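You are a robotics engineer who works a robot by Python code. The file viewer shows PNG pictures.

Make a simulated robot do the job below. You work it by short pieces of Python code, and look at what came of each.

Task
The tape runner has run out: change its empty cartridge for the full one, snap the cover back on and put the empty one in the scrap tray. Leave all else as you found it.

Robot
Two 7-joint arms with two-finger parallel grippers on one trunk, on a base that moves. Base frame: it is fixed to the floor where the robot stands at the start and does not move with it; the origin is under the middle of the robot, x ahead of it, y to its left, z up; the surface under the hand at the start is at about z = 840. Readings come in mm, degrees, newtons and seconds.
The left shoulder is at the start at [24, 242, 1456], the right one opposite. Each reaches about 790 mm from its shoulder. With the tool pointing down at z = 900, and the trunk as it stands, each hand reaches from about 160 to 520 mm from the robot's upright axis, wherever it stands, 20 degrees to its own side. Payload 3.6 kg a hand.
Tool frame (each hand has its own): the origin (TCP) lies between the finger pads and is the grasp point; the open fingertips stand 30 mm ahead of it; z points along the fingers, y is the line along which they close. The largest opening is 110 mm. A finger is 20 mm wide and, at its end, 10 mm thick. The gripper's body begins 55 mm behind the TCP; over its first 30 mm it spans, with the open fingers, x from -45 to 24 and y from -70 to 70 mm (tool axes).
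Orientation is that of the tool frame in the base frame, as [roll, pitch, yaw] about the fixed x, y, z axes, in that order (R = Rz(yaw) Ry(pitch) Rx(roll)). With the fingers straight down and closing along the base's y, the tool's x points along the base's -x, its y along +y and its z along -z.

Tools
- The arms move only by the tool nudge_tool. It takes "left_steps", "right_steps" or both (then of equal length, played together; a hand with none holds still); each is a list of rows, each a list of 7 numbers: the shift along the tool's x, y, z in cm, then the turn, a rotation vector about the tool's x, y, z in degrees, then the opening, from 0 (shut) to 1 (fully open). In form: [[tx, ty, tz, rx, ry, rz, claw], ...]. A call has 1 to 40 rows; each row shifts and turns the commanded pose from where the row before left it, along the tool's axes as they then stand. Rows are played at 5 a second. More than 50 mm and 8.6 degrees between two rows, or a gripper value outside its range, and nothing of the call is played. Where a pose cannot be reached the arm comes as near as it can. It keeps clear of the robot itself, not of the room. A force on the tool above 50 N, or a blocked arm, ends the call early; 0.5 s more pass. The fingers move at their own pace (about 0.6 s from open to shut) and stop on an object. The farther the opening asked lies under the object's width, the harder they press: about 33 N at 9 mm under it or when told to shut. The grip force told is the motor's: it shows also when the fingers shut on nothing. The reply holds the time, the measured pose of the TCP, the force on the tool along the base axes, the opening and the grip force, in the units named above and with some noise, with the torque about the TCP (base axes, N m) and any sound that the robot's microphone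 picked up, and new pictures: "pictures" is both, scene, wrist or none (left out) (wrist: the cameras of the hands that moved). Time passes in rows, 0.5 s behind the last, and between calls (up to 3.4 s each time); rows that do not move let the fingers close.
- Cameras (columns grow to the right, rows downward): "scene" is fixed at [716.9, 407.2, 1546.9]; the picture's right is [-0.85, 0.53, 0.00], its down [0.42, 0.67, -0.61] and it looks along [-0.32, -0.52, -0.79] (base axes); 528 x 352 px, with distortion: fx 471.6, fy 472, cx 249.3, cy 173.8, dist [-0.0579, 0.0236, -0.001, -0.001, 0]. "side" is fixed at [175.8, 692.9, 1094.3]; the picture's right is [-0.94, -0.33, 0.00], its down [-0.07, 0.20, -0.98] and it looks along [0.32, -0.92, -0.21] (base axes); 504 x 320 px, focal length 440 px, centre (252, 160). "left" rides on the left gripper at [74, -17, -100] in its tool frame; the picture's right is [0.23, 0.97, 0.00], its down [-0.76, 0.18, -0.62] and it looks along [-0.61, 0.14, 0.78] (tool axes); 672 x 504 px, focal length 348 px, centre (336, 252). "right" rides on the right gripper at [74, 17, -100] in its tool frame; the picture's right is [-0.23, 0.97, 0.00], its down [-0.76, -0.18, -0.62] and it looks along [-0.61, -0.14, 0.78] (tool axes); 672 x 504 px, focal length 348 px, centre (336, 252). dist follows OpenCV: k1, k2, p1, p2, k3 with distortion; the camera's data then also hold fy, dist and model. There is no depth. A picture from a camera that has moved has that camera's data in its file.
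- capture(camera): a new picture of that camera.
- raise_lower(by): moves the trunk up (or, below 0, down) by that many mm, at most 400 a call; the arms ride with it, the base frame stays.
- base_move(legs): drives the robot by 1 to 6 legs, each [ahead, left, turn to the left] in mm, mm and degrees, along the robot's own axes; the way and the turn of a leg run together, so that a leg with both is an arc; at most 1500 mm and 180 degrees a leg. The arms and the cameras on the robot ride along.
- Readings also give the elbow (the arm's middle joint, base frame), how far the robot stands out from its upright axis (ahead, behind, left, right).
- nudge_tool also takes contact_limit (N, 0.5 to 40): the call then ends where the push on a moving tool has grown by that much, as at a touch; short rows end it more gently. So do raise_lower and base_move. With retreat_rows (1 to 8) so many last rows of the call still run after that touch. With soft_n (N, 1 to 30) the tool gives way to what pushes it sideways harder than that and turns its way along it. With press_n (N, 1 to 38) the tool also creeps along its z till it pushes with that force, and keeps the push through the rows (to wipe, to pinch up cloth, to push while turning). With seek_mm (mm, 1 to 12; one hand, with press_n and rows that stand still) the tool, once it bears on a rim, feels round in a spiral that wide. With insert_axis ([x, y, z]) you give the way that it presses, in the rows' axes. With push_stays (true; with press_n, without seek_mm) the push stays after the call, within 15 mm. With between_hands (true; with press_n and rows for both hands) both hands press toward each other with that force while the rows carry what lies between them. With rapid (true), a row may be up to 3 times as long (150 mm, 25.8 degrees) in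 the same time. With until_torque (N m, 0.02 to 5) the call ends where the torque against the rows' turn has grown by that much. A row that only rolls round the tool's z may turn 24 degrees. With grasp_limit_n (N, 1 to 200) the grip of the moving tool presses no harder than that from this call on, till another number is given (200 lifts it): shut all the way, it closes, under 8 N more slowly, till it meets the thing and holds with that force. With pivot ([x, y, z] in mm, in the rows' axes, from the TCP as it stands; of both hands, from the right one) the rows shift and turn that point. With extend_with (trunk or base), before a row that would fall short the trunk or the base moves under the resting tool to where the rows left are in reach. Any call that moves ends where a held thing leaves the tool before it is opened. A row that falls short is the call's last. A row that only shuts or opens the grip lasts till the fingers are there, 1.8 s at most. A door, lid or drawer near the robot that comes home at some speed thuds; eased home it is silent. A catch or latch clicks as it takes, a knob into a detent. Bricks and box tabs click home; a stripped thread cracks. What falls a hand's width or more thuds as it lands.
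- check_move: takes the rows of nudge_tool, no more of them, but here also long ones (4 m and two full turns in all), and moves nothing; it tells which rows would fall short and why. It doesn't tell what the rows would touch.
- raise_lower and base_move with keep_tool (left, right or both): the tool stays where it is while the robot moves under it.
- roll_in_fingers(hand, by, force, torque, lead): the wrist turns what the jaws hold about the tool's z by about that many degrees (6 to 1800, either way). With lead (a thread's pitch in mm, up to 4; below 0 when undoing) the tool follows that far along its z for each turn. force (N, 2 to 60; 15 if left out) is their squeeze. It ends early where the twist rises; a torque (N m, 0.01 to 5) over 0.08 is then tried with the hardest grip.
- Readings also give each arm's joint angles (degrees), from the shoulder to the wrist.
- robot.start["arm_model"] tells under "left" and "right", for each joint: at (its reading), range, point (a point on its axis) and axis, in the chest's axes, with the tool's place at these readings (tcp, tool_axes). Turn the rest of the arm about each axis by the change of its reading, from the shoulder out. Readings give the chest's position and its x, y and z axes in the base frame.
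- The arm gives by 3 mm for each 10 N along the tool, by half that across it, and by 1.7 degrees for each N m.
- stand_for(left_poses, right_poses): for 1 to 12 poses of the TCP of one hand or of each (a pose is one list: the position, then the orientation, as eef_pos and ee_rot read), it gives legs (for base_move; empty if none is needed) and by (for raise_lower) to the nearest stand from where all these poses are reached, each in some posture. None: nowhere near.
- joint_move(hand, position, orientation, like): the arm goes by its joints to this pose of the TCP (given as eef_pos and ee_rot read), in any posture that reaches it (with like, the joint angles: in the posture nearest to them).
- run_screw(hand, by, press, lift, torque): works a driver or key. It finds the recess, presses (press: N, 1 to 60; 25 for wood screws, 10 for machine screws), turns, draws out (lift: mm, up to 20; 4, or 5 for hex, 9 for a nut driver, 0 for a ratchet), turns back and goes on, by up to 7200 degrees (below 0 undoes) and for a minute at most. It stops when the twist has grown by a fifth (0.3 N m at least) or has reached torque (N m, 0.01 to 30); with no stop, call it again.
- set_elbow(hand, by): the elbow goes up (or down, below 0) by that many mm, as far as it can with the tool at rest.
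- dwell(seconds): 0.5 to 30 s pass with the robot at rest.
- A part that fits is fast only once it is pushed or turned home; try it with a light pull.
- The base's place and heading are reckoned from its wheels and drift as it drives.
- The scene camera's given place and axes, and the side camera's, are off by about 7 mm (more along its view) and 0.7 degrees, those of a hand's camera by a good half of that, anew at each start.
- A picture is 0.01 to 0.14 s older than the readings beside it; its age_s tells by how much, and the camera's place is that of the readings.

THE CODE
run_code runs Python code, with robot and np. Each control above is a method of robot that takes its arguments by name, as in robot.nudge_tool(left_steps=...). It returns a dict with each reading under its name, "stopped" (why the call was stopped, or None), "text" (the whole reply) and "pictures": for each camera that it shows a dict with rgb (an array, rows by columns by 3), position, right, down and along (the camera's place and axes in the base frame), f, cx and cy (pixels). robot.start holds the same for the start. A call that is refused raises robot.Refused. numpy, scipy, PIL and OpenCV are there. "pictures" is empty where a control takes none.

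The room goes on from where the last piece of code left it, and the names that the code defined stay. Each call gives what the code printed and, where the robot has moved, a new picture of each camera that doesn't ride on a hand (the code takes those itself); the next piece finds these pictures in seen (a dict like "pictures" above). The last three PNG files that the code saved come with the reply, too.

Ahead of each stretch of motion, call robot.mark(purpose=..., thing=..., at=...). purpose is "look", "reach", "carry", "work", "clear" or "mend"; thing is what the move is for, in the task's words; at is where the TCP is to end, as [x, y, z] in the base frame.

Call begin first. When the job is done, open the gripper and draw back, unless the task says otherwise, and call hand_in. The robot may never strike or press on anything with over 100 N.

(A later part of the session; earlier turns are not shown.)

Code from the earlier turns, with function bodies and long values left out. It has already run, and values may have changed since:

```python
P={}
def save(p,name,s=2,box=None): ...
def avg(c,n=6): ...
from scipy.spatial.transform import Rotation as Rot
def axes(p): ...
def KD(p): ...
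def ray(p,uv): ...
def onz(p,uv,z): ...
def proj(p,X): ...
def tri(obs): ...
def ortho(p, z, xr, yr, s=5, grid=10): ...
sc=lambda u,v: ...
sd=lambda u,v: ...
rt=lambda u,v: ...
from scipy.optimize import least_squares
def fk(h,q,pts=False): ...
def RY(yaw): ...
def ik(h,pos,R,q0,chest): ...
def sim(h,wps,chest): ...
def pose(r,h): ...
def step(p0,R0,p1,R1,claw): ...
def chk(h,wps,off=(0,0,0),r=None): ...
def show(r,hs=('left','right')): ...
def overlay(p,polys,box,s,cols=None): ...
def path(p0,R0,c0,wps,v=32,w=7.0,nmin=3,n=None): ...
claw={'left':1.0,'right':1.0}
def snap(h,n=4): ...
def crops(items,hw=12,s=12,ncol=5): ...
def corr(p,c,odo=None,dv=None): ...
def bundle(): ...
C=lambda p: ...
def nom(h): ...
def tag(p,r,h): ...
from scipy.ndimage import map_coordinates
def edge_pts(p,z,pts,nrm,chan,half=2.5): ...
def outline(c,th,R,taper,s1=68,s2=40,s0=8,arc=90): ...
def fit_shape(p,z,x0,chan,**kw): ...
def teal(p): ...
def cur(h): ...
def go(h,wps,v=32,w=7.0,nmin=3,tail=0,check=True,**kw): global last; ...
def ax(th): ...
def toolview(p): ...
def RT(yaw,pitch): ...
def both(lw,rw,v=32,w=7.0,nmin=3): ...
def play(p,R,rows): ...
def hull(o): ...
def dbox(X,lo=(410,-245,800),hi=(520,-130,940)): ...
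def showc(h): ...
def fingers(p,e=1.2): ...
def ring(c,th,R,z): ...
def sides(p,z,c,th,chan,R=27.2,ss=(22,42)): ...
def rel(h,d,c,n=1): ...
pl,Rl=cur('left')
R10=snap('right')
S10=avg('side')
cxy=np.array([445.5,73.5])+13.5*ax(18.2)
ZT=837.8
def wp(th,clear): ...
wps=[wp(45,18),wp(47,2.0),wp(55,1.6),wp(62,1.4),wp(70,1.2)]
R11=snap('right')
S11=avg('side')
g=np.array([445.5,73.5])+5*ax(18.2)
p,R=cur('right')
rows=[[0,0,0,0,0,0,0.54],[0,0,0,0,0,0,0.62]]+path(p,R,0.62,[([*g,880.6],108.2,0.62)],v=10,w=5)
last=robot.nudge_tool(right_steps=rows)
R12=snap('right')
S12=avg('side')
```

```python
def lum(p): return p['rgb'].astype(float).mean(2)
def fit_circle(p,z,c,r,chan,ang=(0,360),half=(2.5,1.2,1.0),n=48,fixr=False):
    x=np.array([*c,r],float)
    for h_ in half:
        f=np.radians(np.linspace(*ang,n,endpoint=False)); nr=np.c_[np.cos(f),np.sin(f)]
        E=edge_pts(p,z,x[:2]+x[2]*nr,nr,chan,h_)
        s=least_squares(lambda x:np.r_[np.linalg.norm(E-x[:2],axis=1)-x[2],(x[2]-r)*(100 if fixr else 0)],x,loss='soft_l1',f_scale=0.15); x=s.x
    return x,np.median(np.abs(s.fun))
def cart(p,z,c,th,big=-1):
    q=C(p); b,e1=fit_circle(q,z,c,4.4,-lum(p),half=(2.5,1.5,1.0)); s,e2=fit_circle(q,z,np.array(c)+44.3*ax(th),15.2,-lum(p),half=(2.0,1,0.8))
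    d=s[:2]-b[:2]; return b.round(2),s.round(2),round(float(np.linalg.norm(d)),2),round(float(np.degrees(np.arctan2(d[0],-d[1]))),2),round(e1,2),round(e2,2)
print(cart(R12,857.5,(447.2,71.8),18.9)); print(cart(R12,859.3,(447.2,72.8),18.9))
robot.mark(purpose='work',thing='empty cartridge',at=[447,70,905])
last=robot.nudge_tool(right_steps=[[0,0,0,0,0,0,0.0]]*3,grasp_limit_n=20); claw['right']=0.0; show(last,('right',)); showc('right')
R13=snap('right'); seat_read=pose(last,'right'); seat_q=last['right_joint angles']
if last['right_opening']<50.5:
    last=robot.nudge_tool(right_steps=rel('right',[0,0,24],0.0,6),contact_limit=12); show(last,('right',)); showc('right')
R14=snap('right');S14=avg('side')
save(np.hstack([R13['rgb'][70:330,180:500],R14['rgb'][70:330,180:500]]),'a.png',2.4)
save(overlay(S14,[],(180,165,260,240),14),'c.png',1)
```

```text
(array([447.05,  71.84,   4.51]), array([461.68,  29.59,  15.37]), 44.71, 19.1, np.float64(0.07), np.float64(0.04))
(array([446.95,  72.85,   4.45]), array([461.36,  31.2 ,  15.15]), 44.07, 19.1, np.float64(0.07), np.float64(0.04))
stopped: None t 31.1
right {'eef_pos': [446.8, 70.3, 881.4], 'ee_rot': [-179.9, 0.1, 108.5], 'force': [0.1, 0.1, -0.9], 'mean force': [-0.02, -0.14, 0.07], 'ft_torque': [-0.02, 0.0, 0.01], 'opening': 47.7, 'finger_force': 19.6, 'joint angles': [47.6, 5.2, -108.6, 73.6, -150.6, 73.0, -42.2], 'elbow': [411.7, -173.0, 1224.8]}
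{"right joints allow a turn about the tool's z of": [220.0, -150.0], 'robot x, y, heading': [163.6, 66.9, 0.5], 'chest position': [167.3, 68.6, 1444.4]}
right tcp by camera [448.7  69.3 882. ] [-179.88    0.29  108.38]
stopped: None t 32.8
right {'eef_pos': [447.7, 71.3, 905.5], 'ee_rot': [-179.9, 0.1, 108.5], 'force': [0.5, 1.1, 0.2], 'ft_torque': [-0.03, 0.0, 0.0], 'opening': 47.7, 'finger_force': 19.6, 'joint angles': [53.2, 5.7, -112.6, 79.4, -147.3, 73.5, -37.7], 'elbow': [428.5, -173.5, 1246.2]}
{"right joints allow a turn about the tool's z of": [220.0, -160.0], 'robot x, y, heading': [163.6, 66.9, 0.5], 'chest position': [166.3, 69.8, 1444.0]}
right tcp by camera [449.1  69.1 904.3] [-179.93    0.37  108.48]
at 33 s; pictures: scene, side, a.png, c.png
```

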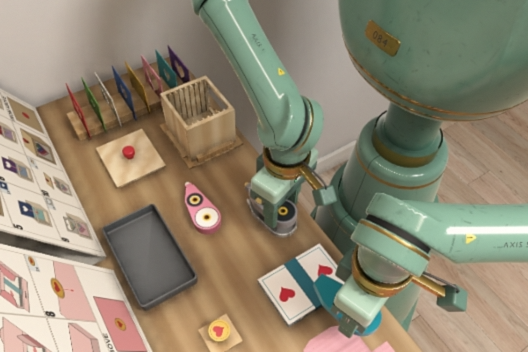

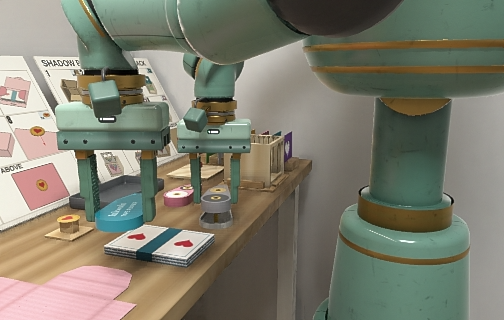

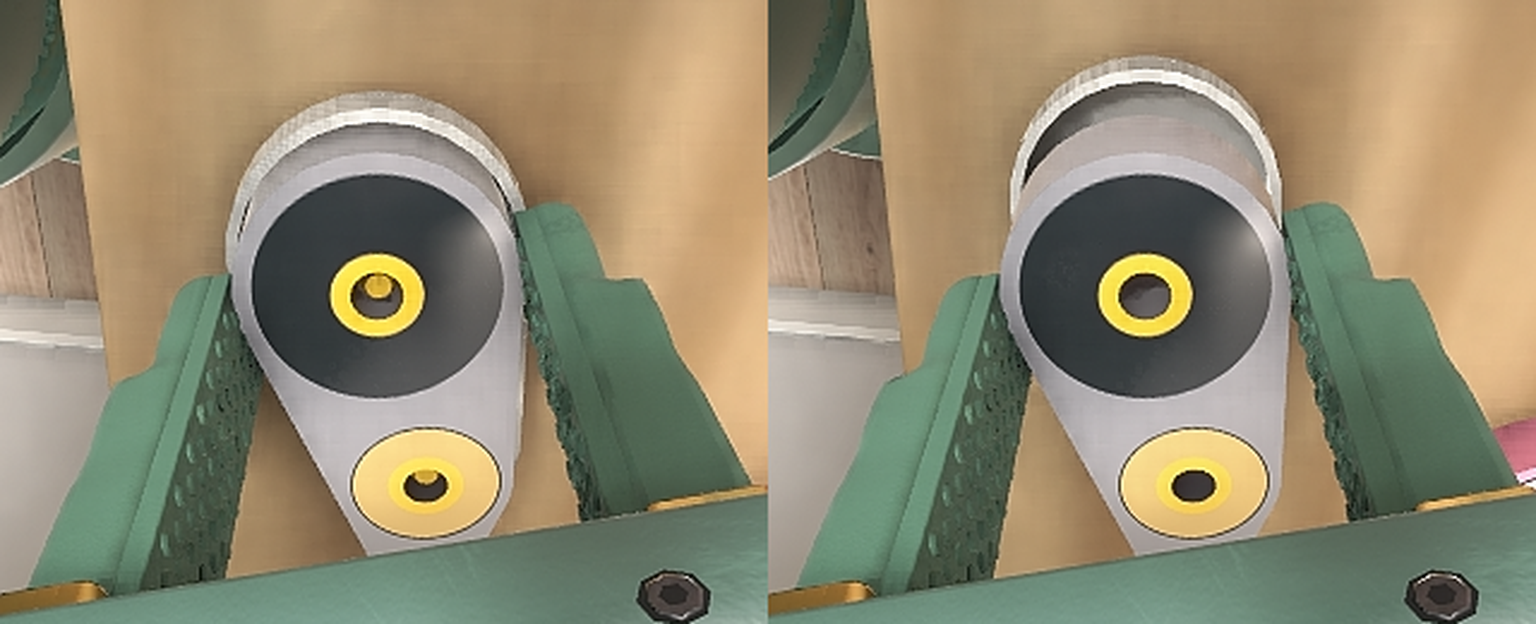

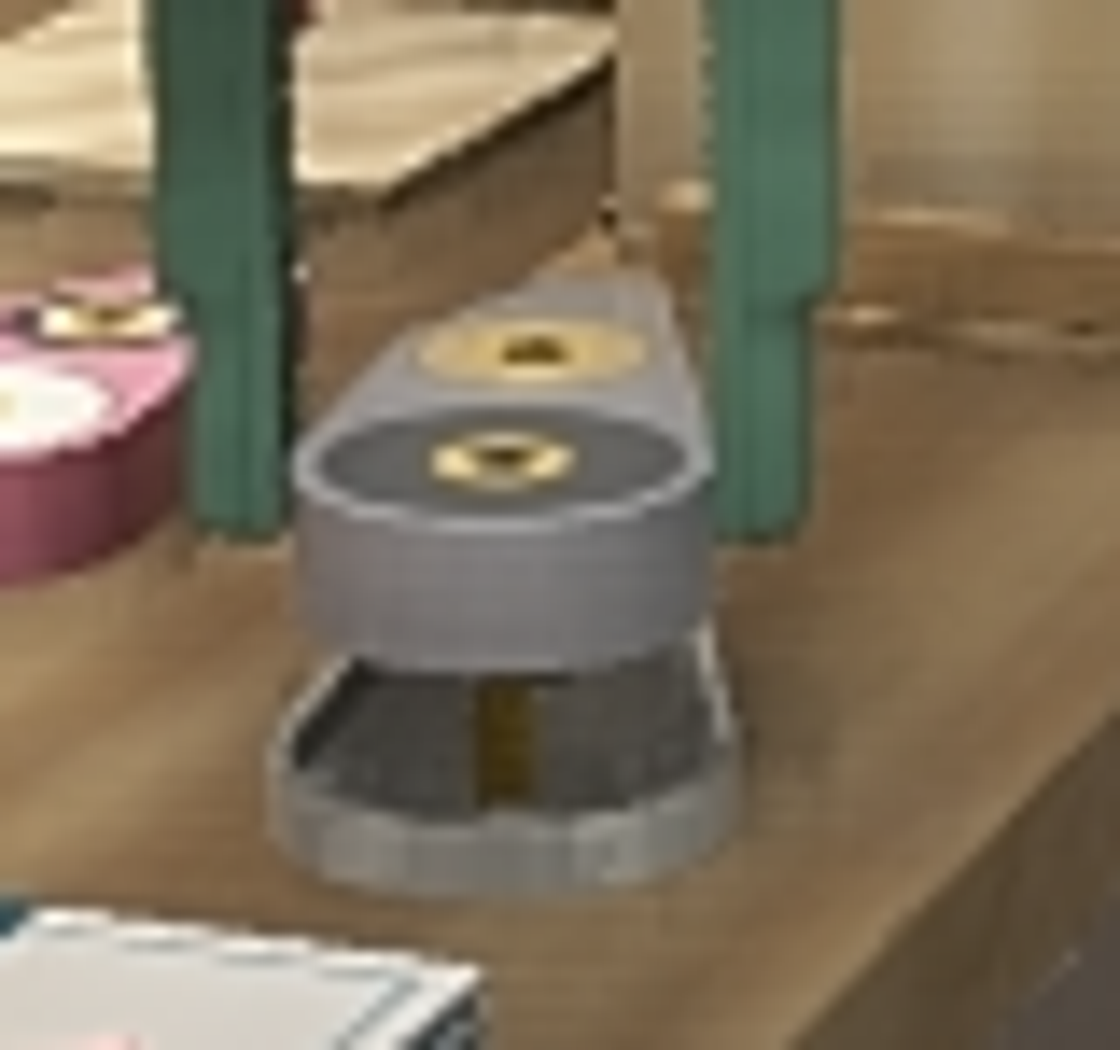

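```python
for dz in (-100,-120):
    off=(0,0,dz); print(off)
    print('L',chk('left',[[471,289.5,949,108.1],[447,69,925,108],[447,69,880,108]],off,last))
    print('L',chk('left',[[471,289.5,949,108.1]],off,last))
    print('R',chk('right',[[447.7,71.3,905.5,108.5],[565,112,905,108.5],[565,112,879,108.5],[565,112,905,108.5],[553,0,905,90],[553,0,879,90],[655,20,915,90],[655,20,880,90]],off,last))
im=ortho(C(R10),850,(400,660),(-20,240),5,20); save(im,'a.png',1)
save(R14,'b.png',2)
```

```text
(0, 0, -100)
L left hand would fall short: row 2, 3 (row 2: the arm would meet the other arm; short by 100.0 mm and 0.0 degrees; the last pose is in reach with the trunk moved by -200.0 mm; with extend_with the robot looks for a place from which the rows are in reach)
L every row is in reach
R every row is in reach
(0, 0, -120)
L left hand would fall short: row 2, 3 (row 2: the arm would meet the other arm; short by 95.0 mm and 0.0 degrees; the last pose is in reach with the trunk moved by -200.0 mm; with extend_with the robot looks for a place from which the rows are in reach)
L every row is in reach
R every row is in reach
at 33 s; pictures: scene, side, a.png, b.png
```

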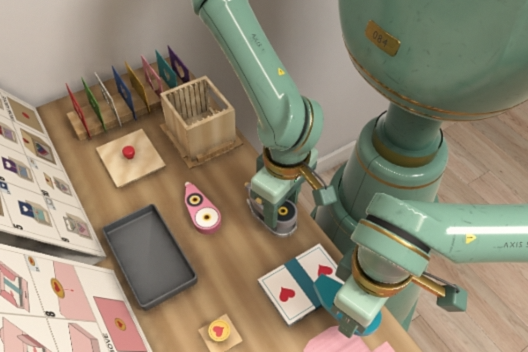

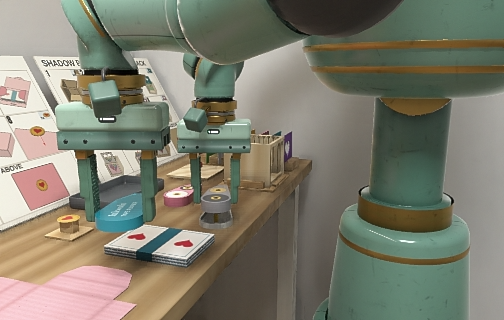

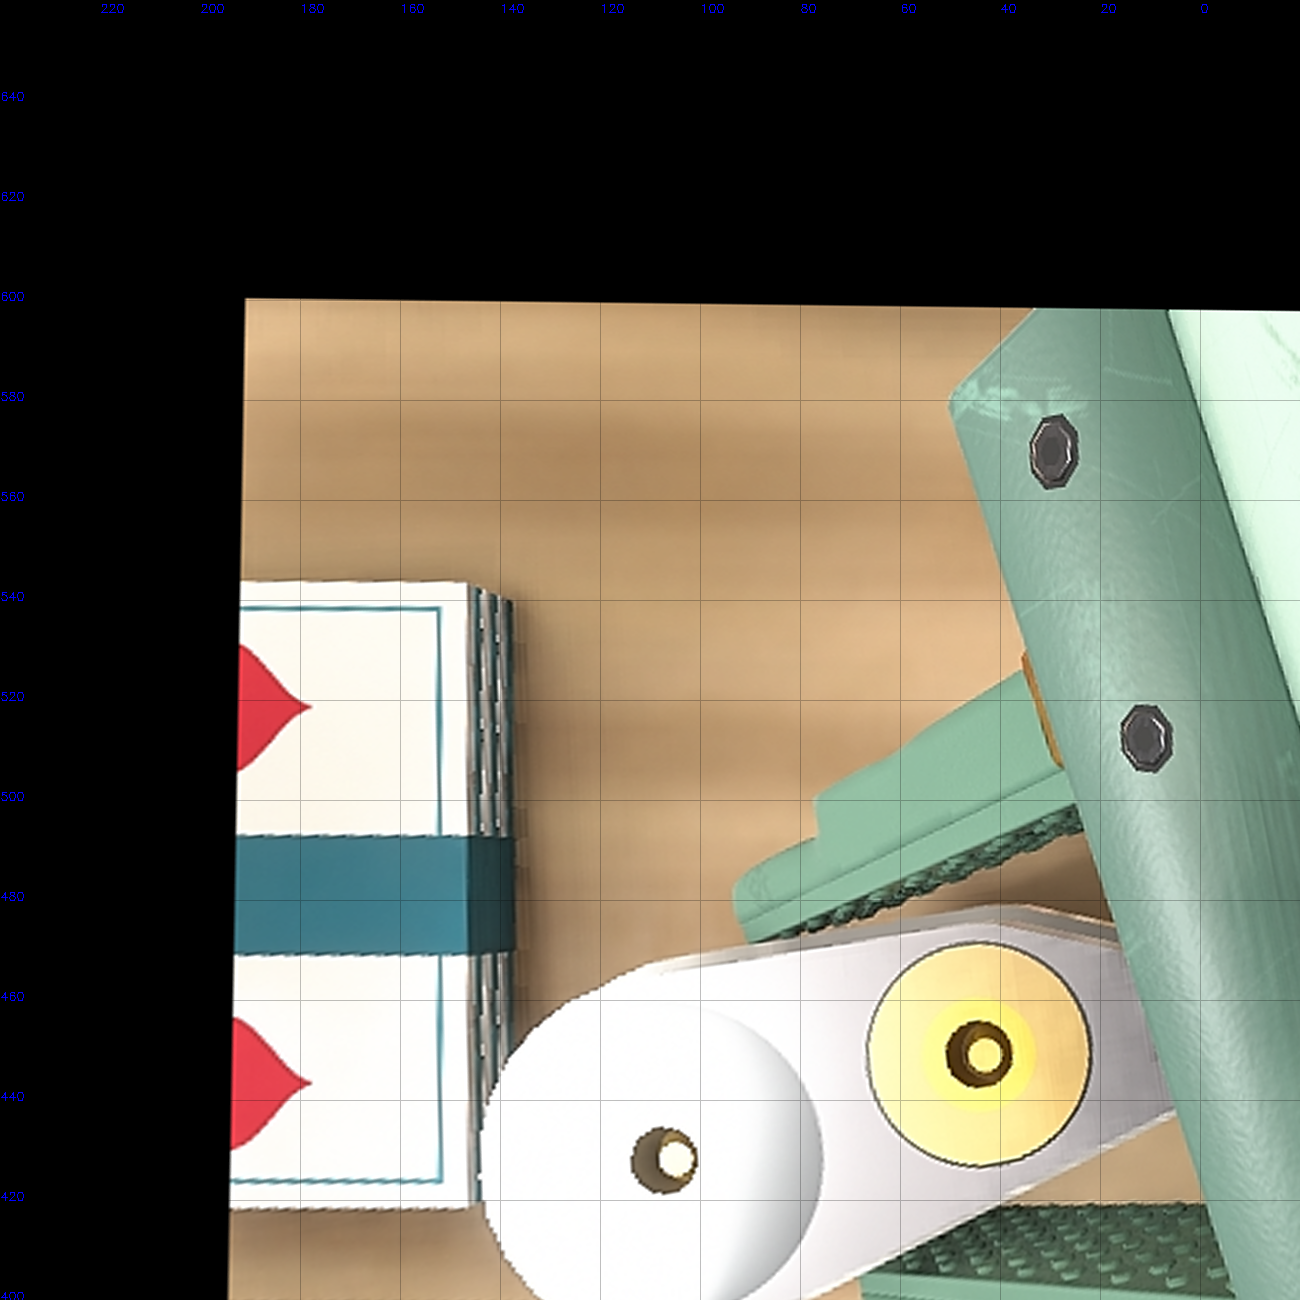

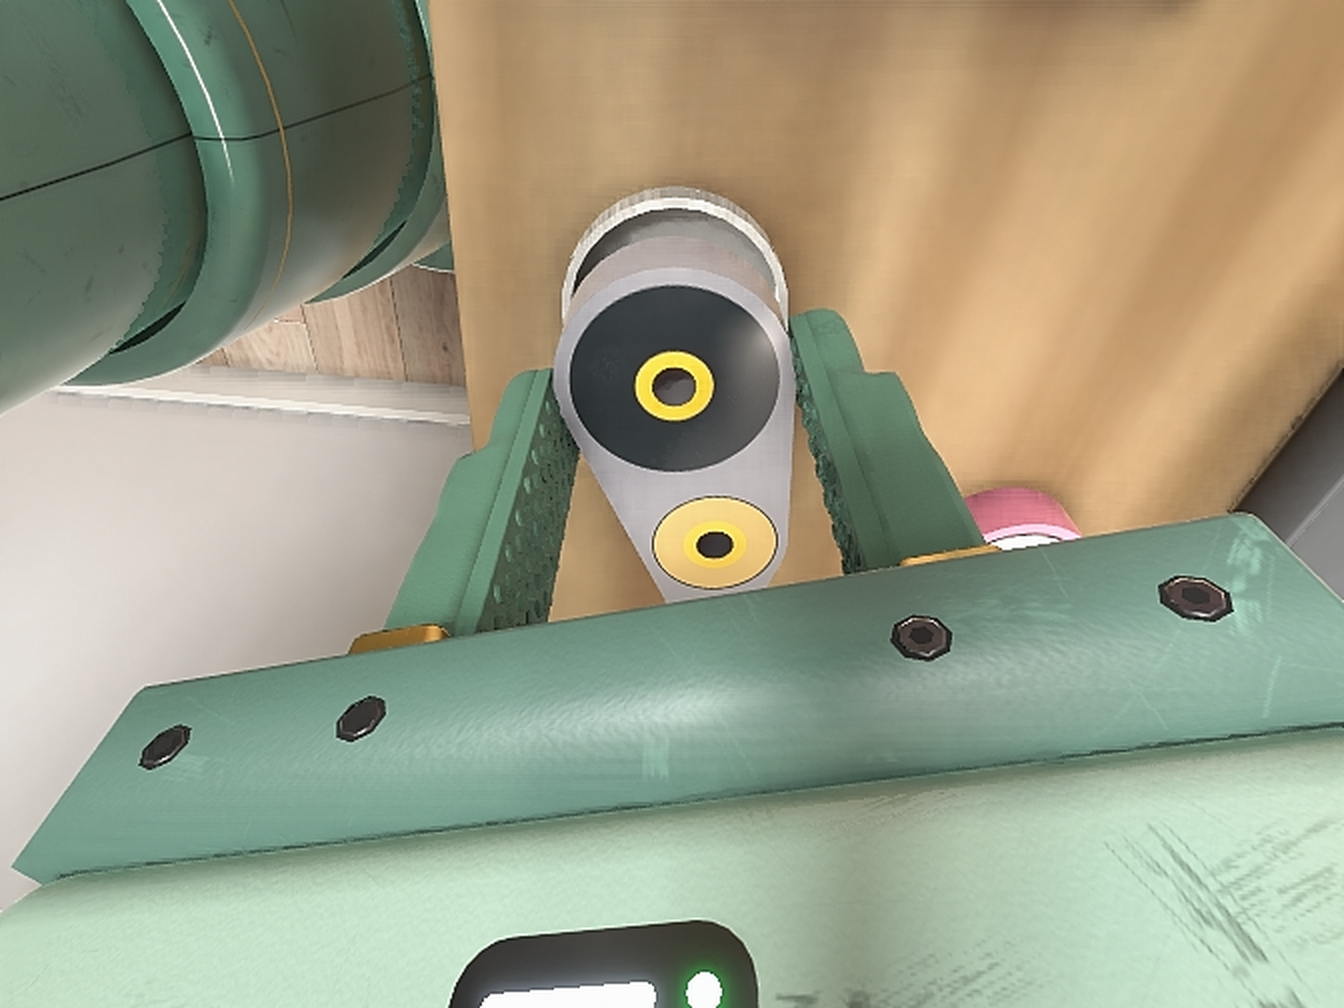

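```python
p,R=cur('right')
robot.mark(purpose='carry',thing='empty cartridge',at=[567,112,880])
ok=go('right',[(p+[12,4,9],R,0),([567,112,916],108.4,0)],v=24)
if ok:
    last=robot.raise_lower(by=-100,keep_tool='both'); show(last); showc('left'); showc('right')
R15=snap('right'); save(R15,'a.png',2)
```

```text
stopped: None t 34.8
right {'eef_pos': [563.5, 116.5, 916.7], 'ee_rot': [179.8, -0.1, 108.6], 'force': [-0.4, 1.2, -0.3], 'ft_torque': [0.01, 0.01, -0.02], 'opening': 47.7, 'finger_force': 19.5, 'joint angles': [55.1, -9.9, -105.4, 42.5, -129.6, 69.8, -64.7], 'elbow': [429.6, -92.1, 1263.3]}
{"right joints allow a turn about the tool's z of": [250.0, -110.0], 'robot x, y, heading': [163.6, 66.9, 0.5], 'chest position': [166.3, 70.1, 1444.0]}
tcp by camera [564.5 114.6 917.6] [179.85  -0.24 108.49]
stopped: None t 36.9
left {'eef_pos': [470.3, 291.5, 949.3], 'ee_rot': [-179.9, 0.0, 108.1], 'force': [0.3, -0.4, -0.7], 'ft_torque': [0.02, 0.0, 0.0], 'opening': 53.1, 'finger_force': 33.0, 'joint angles': [5.9, 28.1, -25.2, 121.7, 84.4, -142.0, 20.3], 'elbow': [238.5, 449.4, 1064.0]}
right {'eef_pos': [565.0, 115.6, 919.5], 'ee_rot': [179.8, -0.1, 108.5], 'force': [-0.1, 0.6, 0.0], 'ft_torque': [-0.02, -0.04, 0.01], 'opening': 47.7, 'finger_force': 18.6, 'joint angles': [69.0, -0.2, -104.1, 71.3, -132.9, 82.9, -54.2], 'elbow': [482.0, -140.5, 1215.0]}
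{'robot x, y, heading': [163.6, 66.9, 0.5], 'chest position': [178.0, 67.7, 1345.3]}
left tcp by camera [469.5 290.3 950.9] [-1.7970e+02  1.7000e-01  1.0813e+02]
right tcp by camera [566.2 114.1 918.1] [179.85   0.   108.5 ]
at 37 s; pictures: scene, side, a.png
```

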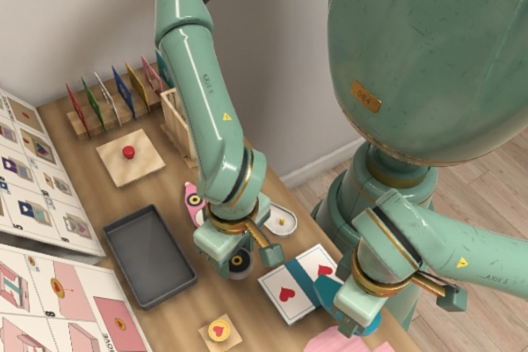

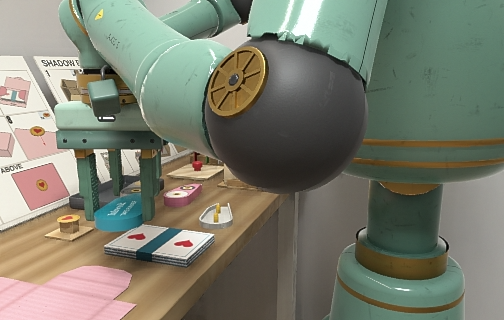

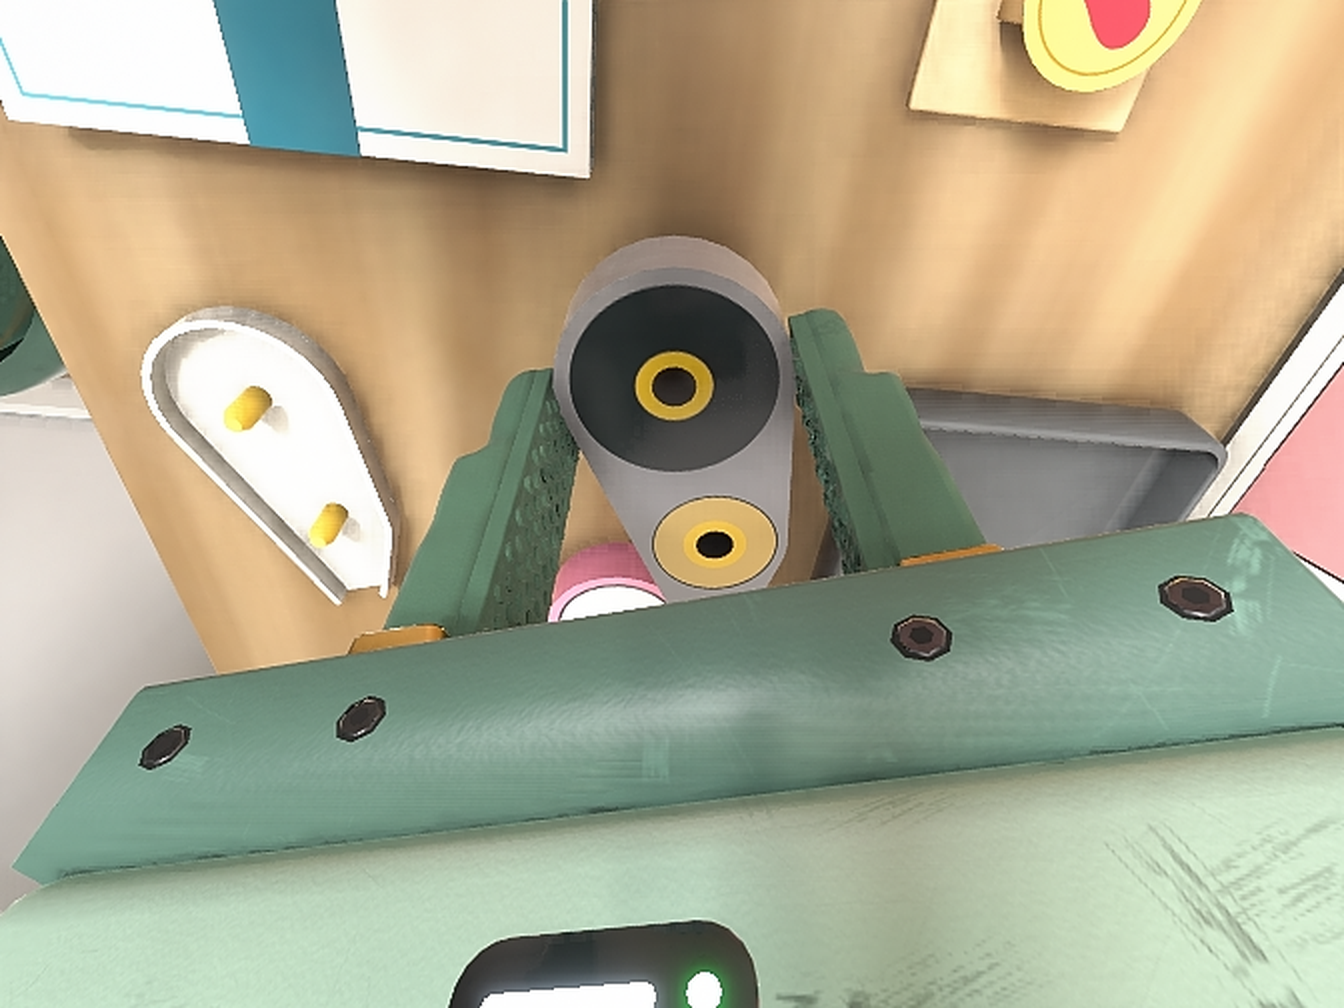

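```python
p,R=cur('right')
go('right',[([567,113,879.0],R,0)],v=5,contact_limit=4,tail=0)
R16=snap('right',2); empty_pose=cur('right')
save(R16,'a.png',2)
```

```text
stopped: stopped in row 11 (right hand): the force on the tool changed by as much as was asked; the commanded pose now lies on the row's line, as far along as the tool got t 39.9
right {'eef_pos': [565.7, 115.7, 879.1], 'ee_rot': [179.8, -0.1, 108.6], 'force': [0.2, 0.5, -0.5], 'ft_torque': [0.0, 0.0, -0.01], 'opening': 47.7, 'finger_force': 18.9, 'joint angles': [64.6, -2.5, -105.1, 63.8, -133.0, 78.5, -56.0], 'elbow': [466.1, -129.8, 1189.1]}
{"right joints allow a turn about the tool's z of": [240.0, -120.0], 'robot x, y, heading': [163.6, 66.9, 0.5], 'chest position': [177.9, 67.7, 1345.3], 'stopped in row 11 (right hand)': "the force on the tool changed by as much as was asked; the commanded pose now lies on the row's line, as far along as the tool got"}
tcp by camera [566.8 114.4 880.1] [179.85  -0.2  108.48]
at 40 s; pictures: scene, side, a.png
```

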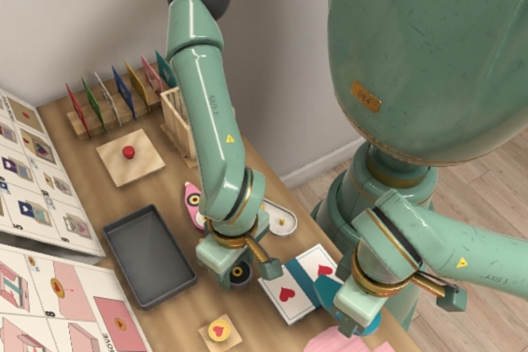

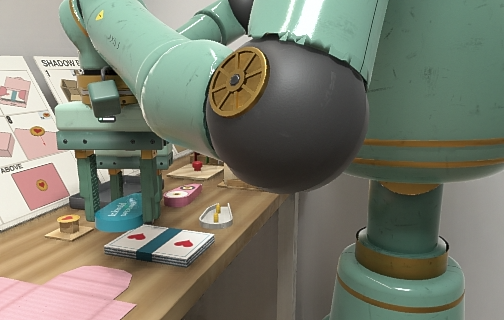

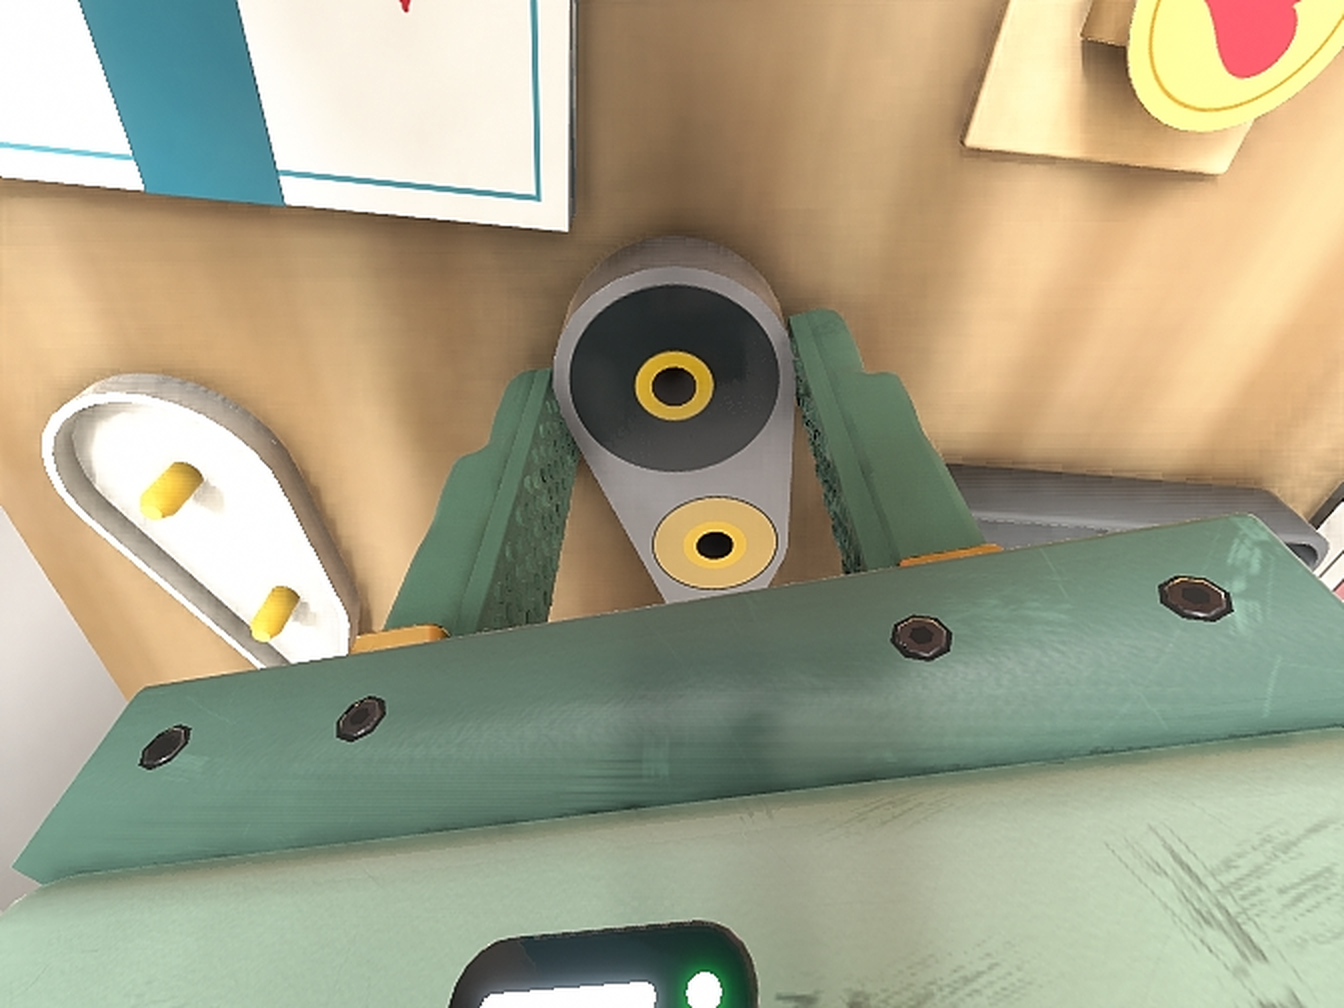

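```python
p,R=cur('right')
robot.mark(purpose='reach',thing='full cartridge',at=[554,-1,880])
rows=[[0,0,0,0,0,0,0.52],[0,0,0,0,0,0,0.58]]+path(p,R,0.58,[(p+[0,0,18],R,0.6),([560,55,912],99,0.62),([554,-1,900],90.4,0.62)],v=22)
t=robot.check_move(right_steps=rows)['text']; print(t)
last=robot.nudge_tool(right_steps=rows); claw['right']=0.62; show(last,('right',)); showc('right')
R17=snap('right'); save(R17,'a.png',2)
def cart2(p,z,c,th,D=44.07):
    q=C(p)
    for i in range(3):
        b,e1=fit_circle(q,z,c,4.45,-lum(p),half=(3,1.5,1.0)); s,e2=fit_circle(q,z,np.array(b[:2])+D*ax(th),4.45,-lum(p),half=(2.5,1.5,1.0))
        d=s[:2]-b[:2]; th=np.degrees(np.arctan2(d[0],-d[1])); k=D/np.linalg.norm(d)
        X=q['position']+(np.r_[b[:2],z]-q['position'])*k; c,z=X[:2],X[2]
    print('hub',X.round(2),'th %.2f'%th,'r',b[2].round(2),s[2].round(2),'e',e1.round(2),e2.round(2),'| in tool',((X-p['tcp'])@p['R']).round(2),'rel yaw %.2f'%(th+90-Rot.from_matrix(p['R']).as_euler('xyz',degrees=True)[2]))
    return X,th
cart2(R12,859.3,(447,72.8),19);cart2(R13,859.3,(447.5,72.8),19);cart2(R14,881.6,(448,72.8),19);cart2(R16,857.4,(565.6,118),19)
Xf,thf=cart2(R17,857.4,(554,3),0.4)
```

```text
every row is in reach
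stopped: None t 42.9
right {'eef_pos': [552.5, -1.9, 898.0], 'ee_rot': [-180.0, -0.4, 90.6], 'force': [-0.3, 0.1, 0.3], 'ft_torque': [0.0, 0.0, -0.02], 'opening': 67.0, 'finger_force': 0.1, 'joint angles': [67.1, 20.2, -104.5, 89.1, -138.1, 80.1, -35.9], 'elbow': [467.5, -251.2, 1207.8]}
{"right joints allow a turn about the tool's z of": [230.0, -150.0], 'robot x, y, heading': [163.6, 66.9, 0.5], 'chest position': [178.0, 67.6, 1345.3]}
right tcp by camera [554.8  -2.4 899.4] [179.92  -0.21  90.4 ]
hub [446.95  72.78 859.18] th 19.14 r 4.45 4.4 e 0.07 0.06 | in tool [ 3.66 -0.44 22.32] rel yaw 0.76
hub [447.47  72.36 859.46] th 18.37 r 4.46 4.43 e 0.05 0.07 | in tool [ 3.43 -0.1  22.54] rel yaw -0.02
hub [447.94  72.26 881.94] th 18.46 r 4.45 4.41 e 0.06 0.07 | in tool [ 3.53 -0.08 22.34] rel yaw -0.03
hub [565.63 117.63 857.28] th 18.47 r 4.47 4.44 e 0.06 0.06 | in tool [ 3.32 -0.13 22.83] rel yaw -0.01
hub [5.5803e+02 5.3000e-01 8.5718e+02] th 0.51 r 4.45 4.4 e 0.06 0.08 | in tool [ 2.8   3.22 42.24] rel yaw 0.11
at 43 s; pictures: scene, side, a.png
```

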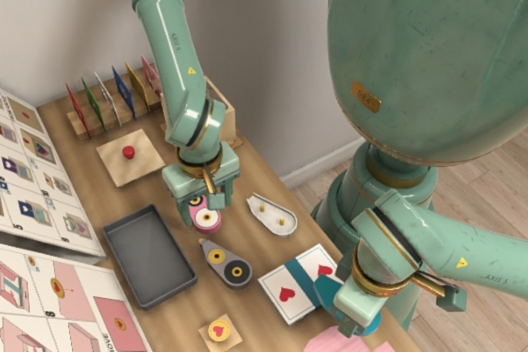

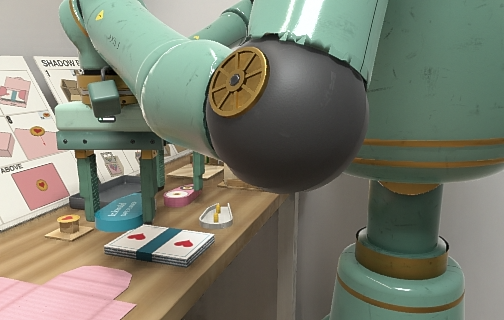

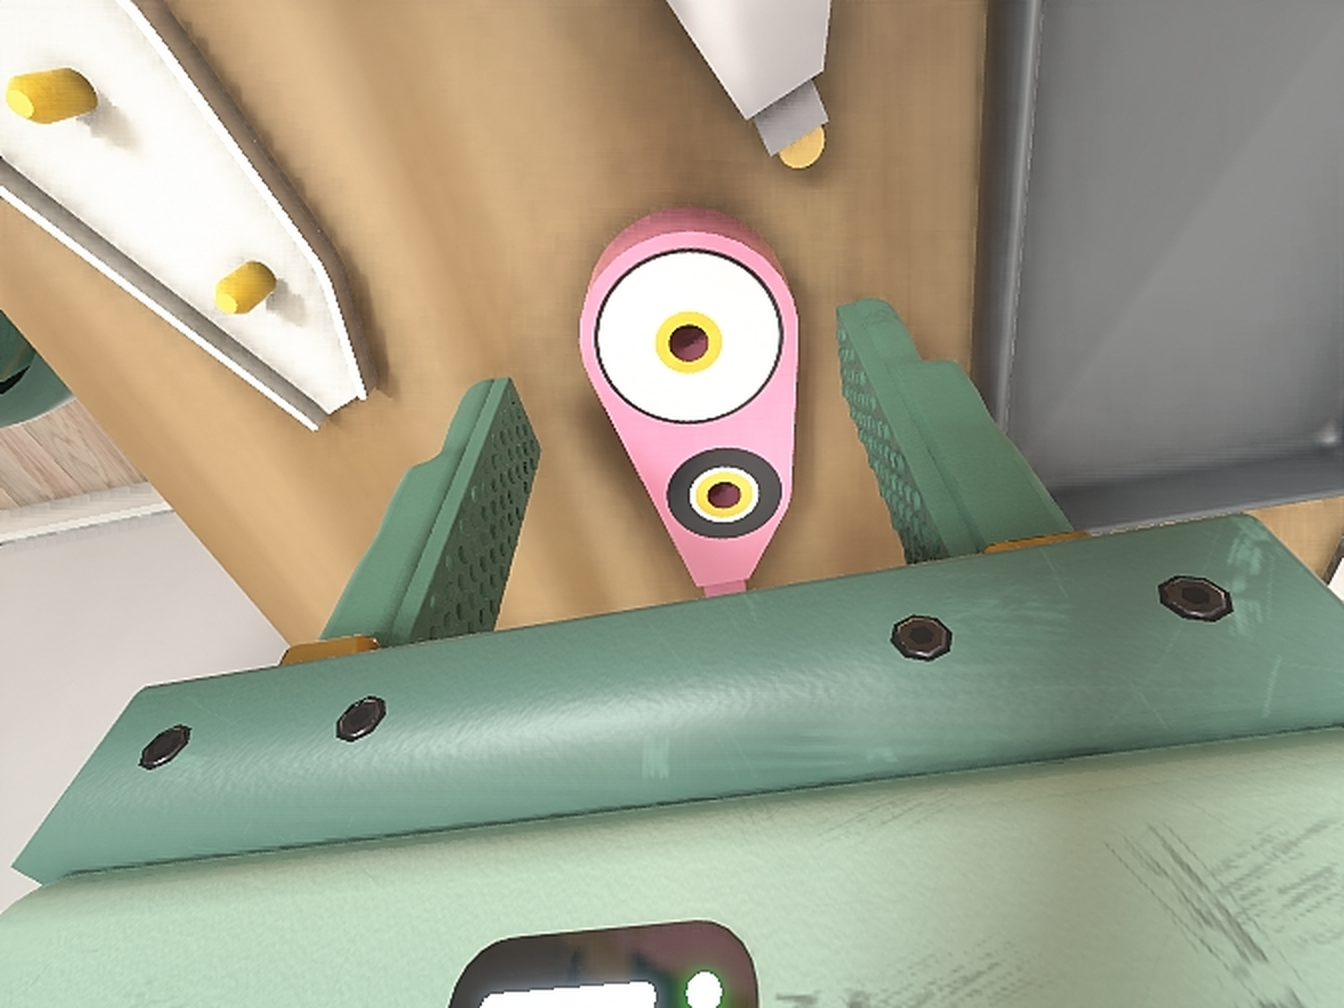

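```python
Rg=RY(90+thf); T=Xf-Rg@[3.5,-0.1,22.4]
robot.mark(purpose='reach',thing='full cartridge',at=T.round().tolist())
p,R=cur('right')
rows=path(p,R,0.62,[(T+[0,0,9],Rg,0.6),(T,Rg,0.56)],v=9)+[[0,0,0,0,0,0,0.5]]+[[0,0,0,0,0,0,0.0]]*3
last=robot.nudge_tool(right_steps=rows,grasp_limit_n=20); claw['right']=0.0; show(last,('right',)); showc('right')
R18=snap('right'); save(R18,'a.png',2)
Xf,thf=cart2(R18,857.4,Xf[:2],0.4)
```

```text
stopped: None t 45.7
right {'eef_pos': [557.1, -1.4, 877.3], 'ee_rot': [-179.5, 0.2, 90.5], 'force': [0.7, 0.1, 0.4], 'mean force': [0.11, -0.15, 0.36], 'ft_torque': [-0.01, 0.0, 0.0], 'opening': 47.9, 'finger_force': 19.3, 'joint angles': [65.1, 18.5, -104.8, 84.4, -137.5, 78.1, -37.4], 'elbow': [466.3, -243.2, 1199.0]}
{"right joints allow a turn about the tool's z of": [230.0, -150.0], 'robot x, y, heading': [163.6, 66.9, 0.5], 'chest position': [177.9, 67.6, 1345.3]}
right tcp by camera [556.7  -1.4 878.7] [-179.46    0.19   90.45]
hub [556.37   2.27 856.77] th 0.70 r 4.45 4.45 e 0.05 0.06 | in tool [ 3.71 -0.13 21.93] rel yaw 0.25
at 46 s; pictures: scene, side, a.png
```

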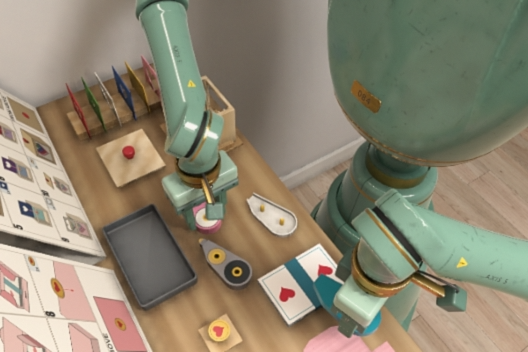

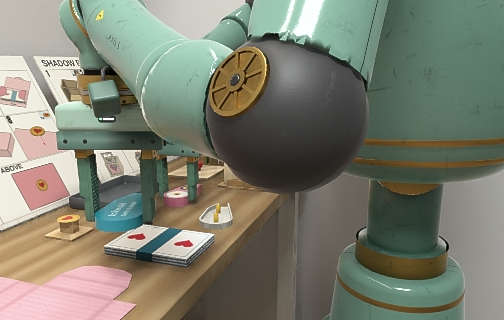

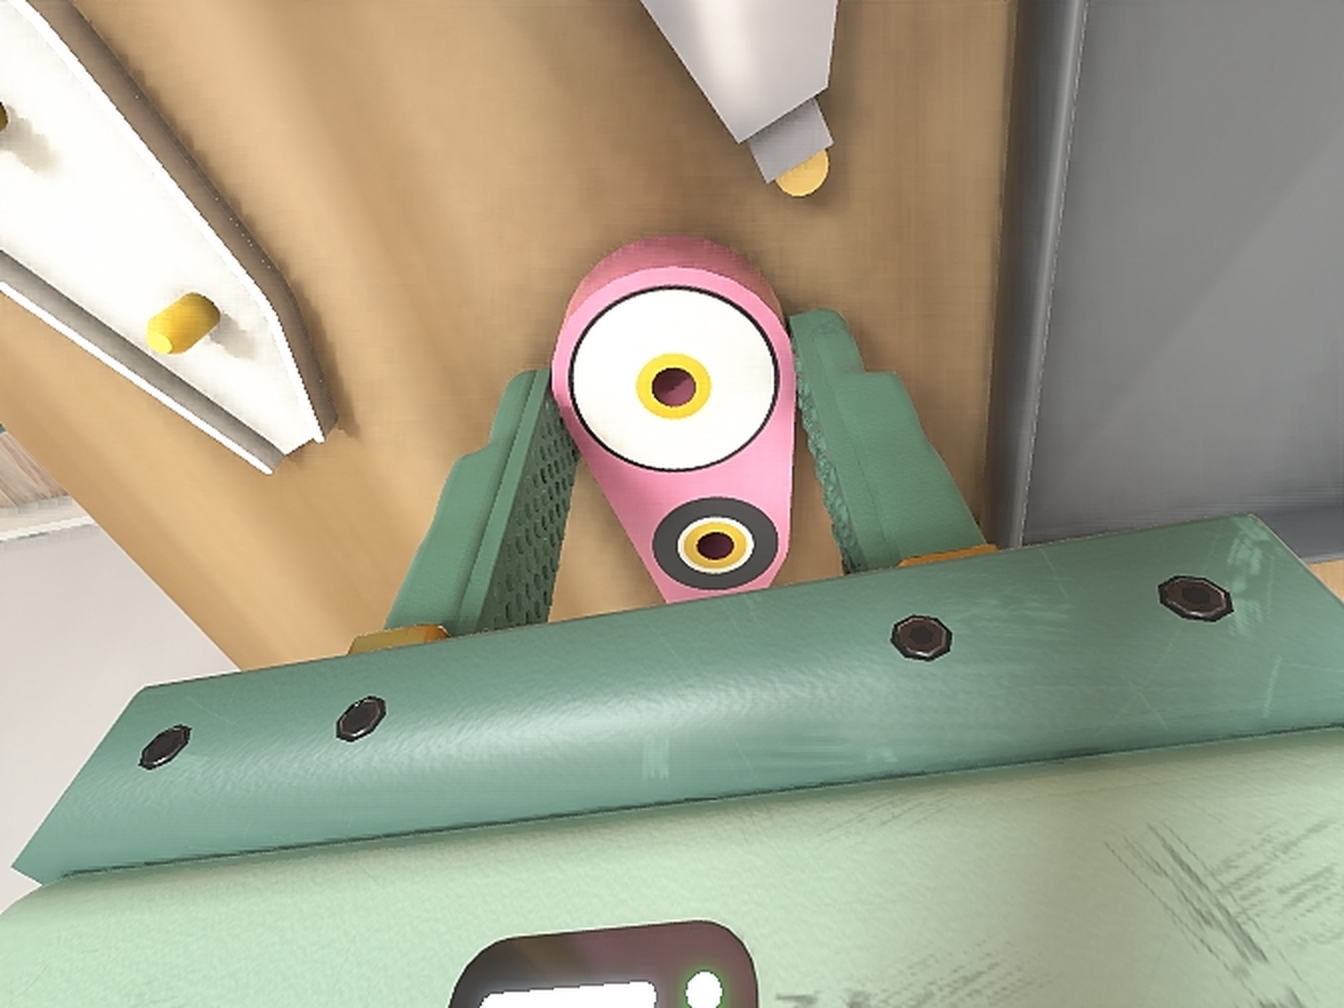

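```python
ims=[]
def blue(p): return p['rgb'][...,2].astype(float)
def ridge(p,z,pts,nrm,chan,half=2.5):
    ts=np.linspace(-half,half,51); out=[]
    for a,n in zip(pts,nrm):
        X=np.c_[a+ts[:,None]*n,np.full(len(ts),z)]; uv=proj(p,X)-0.5
        v=map_coordinates(chan,[uv[:,1],uv[:,0]],order=1); g=np.clip(v-(v.max()*0.6+v.min()*0.4),0,None)
        out.append(a+n*(g@ts)/max(g.sum(),1e-9))
    return np.array(out)
for n,p in (('15',R15),('16',R16),('17',R17),('14',R14)):
    ims.append(ortho(C(p),849,(405,500),(-15,110),6))
save(np.vstack([np.hstack(ims[:2]),np.hstack(ims[2:])]),'a.png',1)
sp=[(R15,(117.3,210.8)),(R15,(159.3,270.8)),(R16,(75.5,254.8)),(R16,(130.3,316.8)),(R17,(10.3,53)),(R17,(113,152)),(R18,(80.3,171.5))]
save(crops(sp,ncol=4),'b.png',1)
for z in (855,857):
    X=[onz(C(p),uv,z) for p,uv in sp]
    for i in (0,2,4):
        d=X[i+1]-X[i]; print(z,X[i].round(1),X[i+1].round(1),np.linalg.norm(d).round(2),np.degrees(np.arctan2(d[0],-d[1])).round(2))
```

```text
855 [448.1  73.2 855. ] [461.5  30.2 855. ] 45.11 17.29
855 [447.5  73.  855. ] [461.3  30.9 855. ] 44.31 18.19
855 [447.3  72.7 855. ] [461.3  30.7 855. ] 44.19 18.42
857 [449.5  74.6 857. ] [462.7  32.1 857. ] 44.56 17.29
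857 [449.2  74.8 857. ] [462.8  33.4 857. ] 43.61 18.19
857 [449.   72.6 857. ] [462.7  31.2 857. ] 43.59 18.42
at 46 s; pictures: a.png, b.png
```

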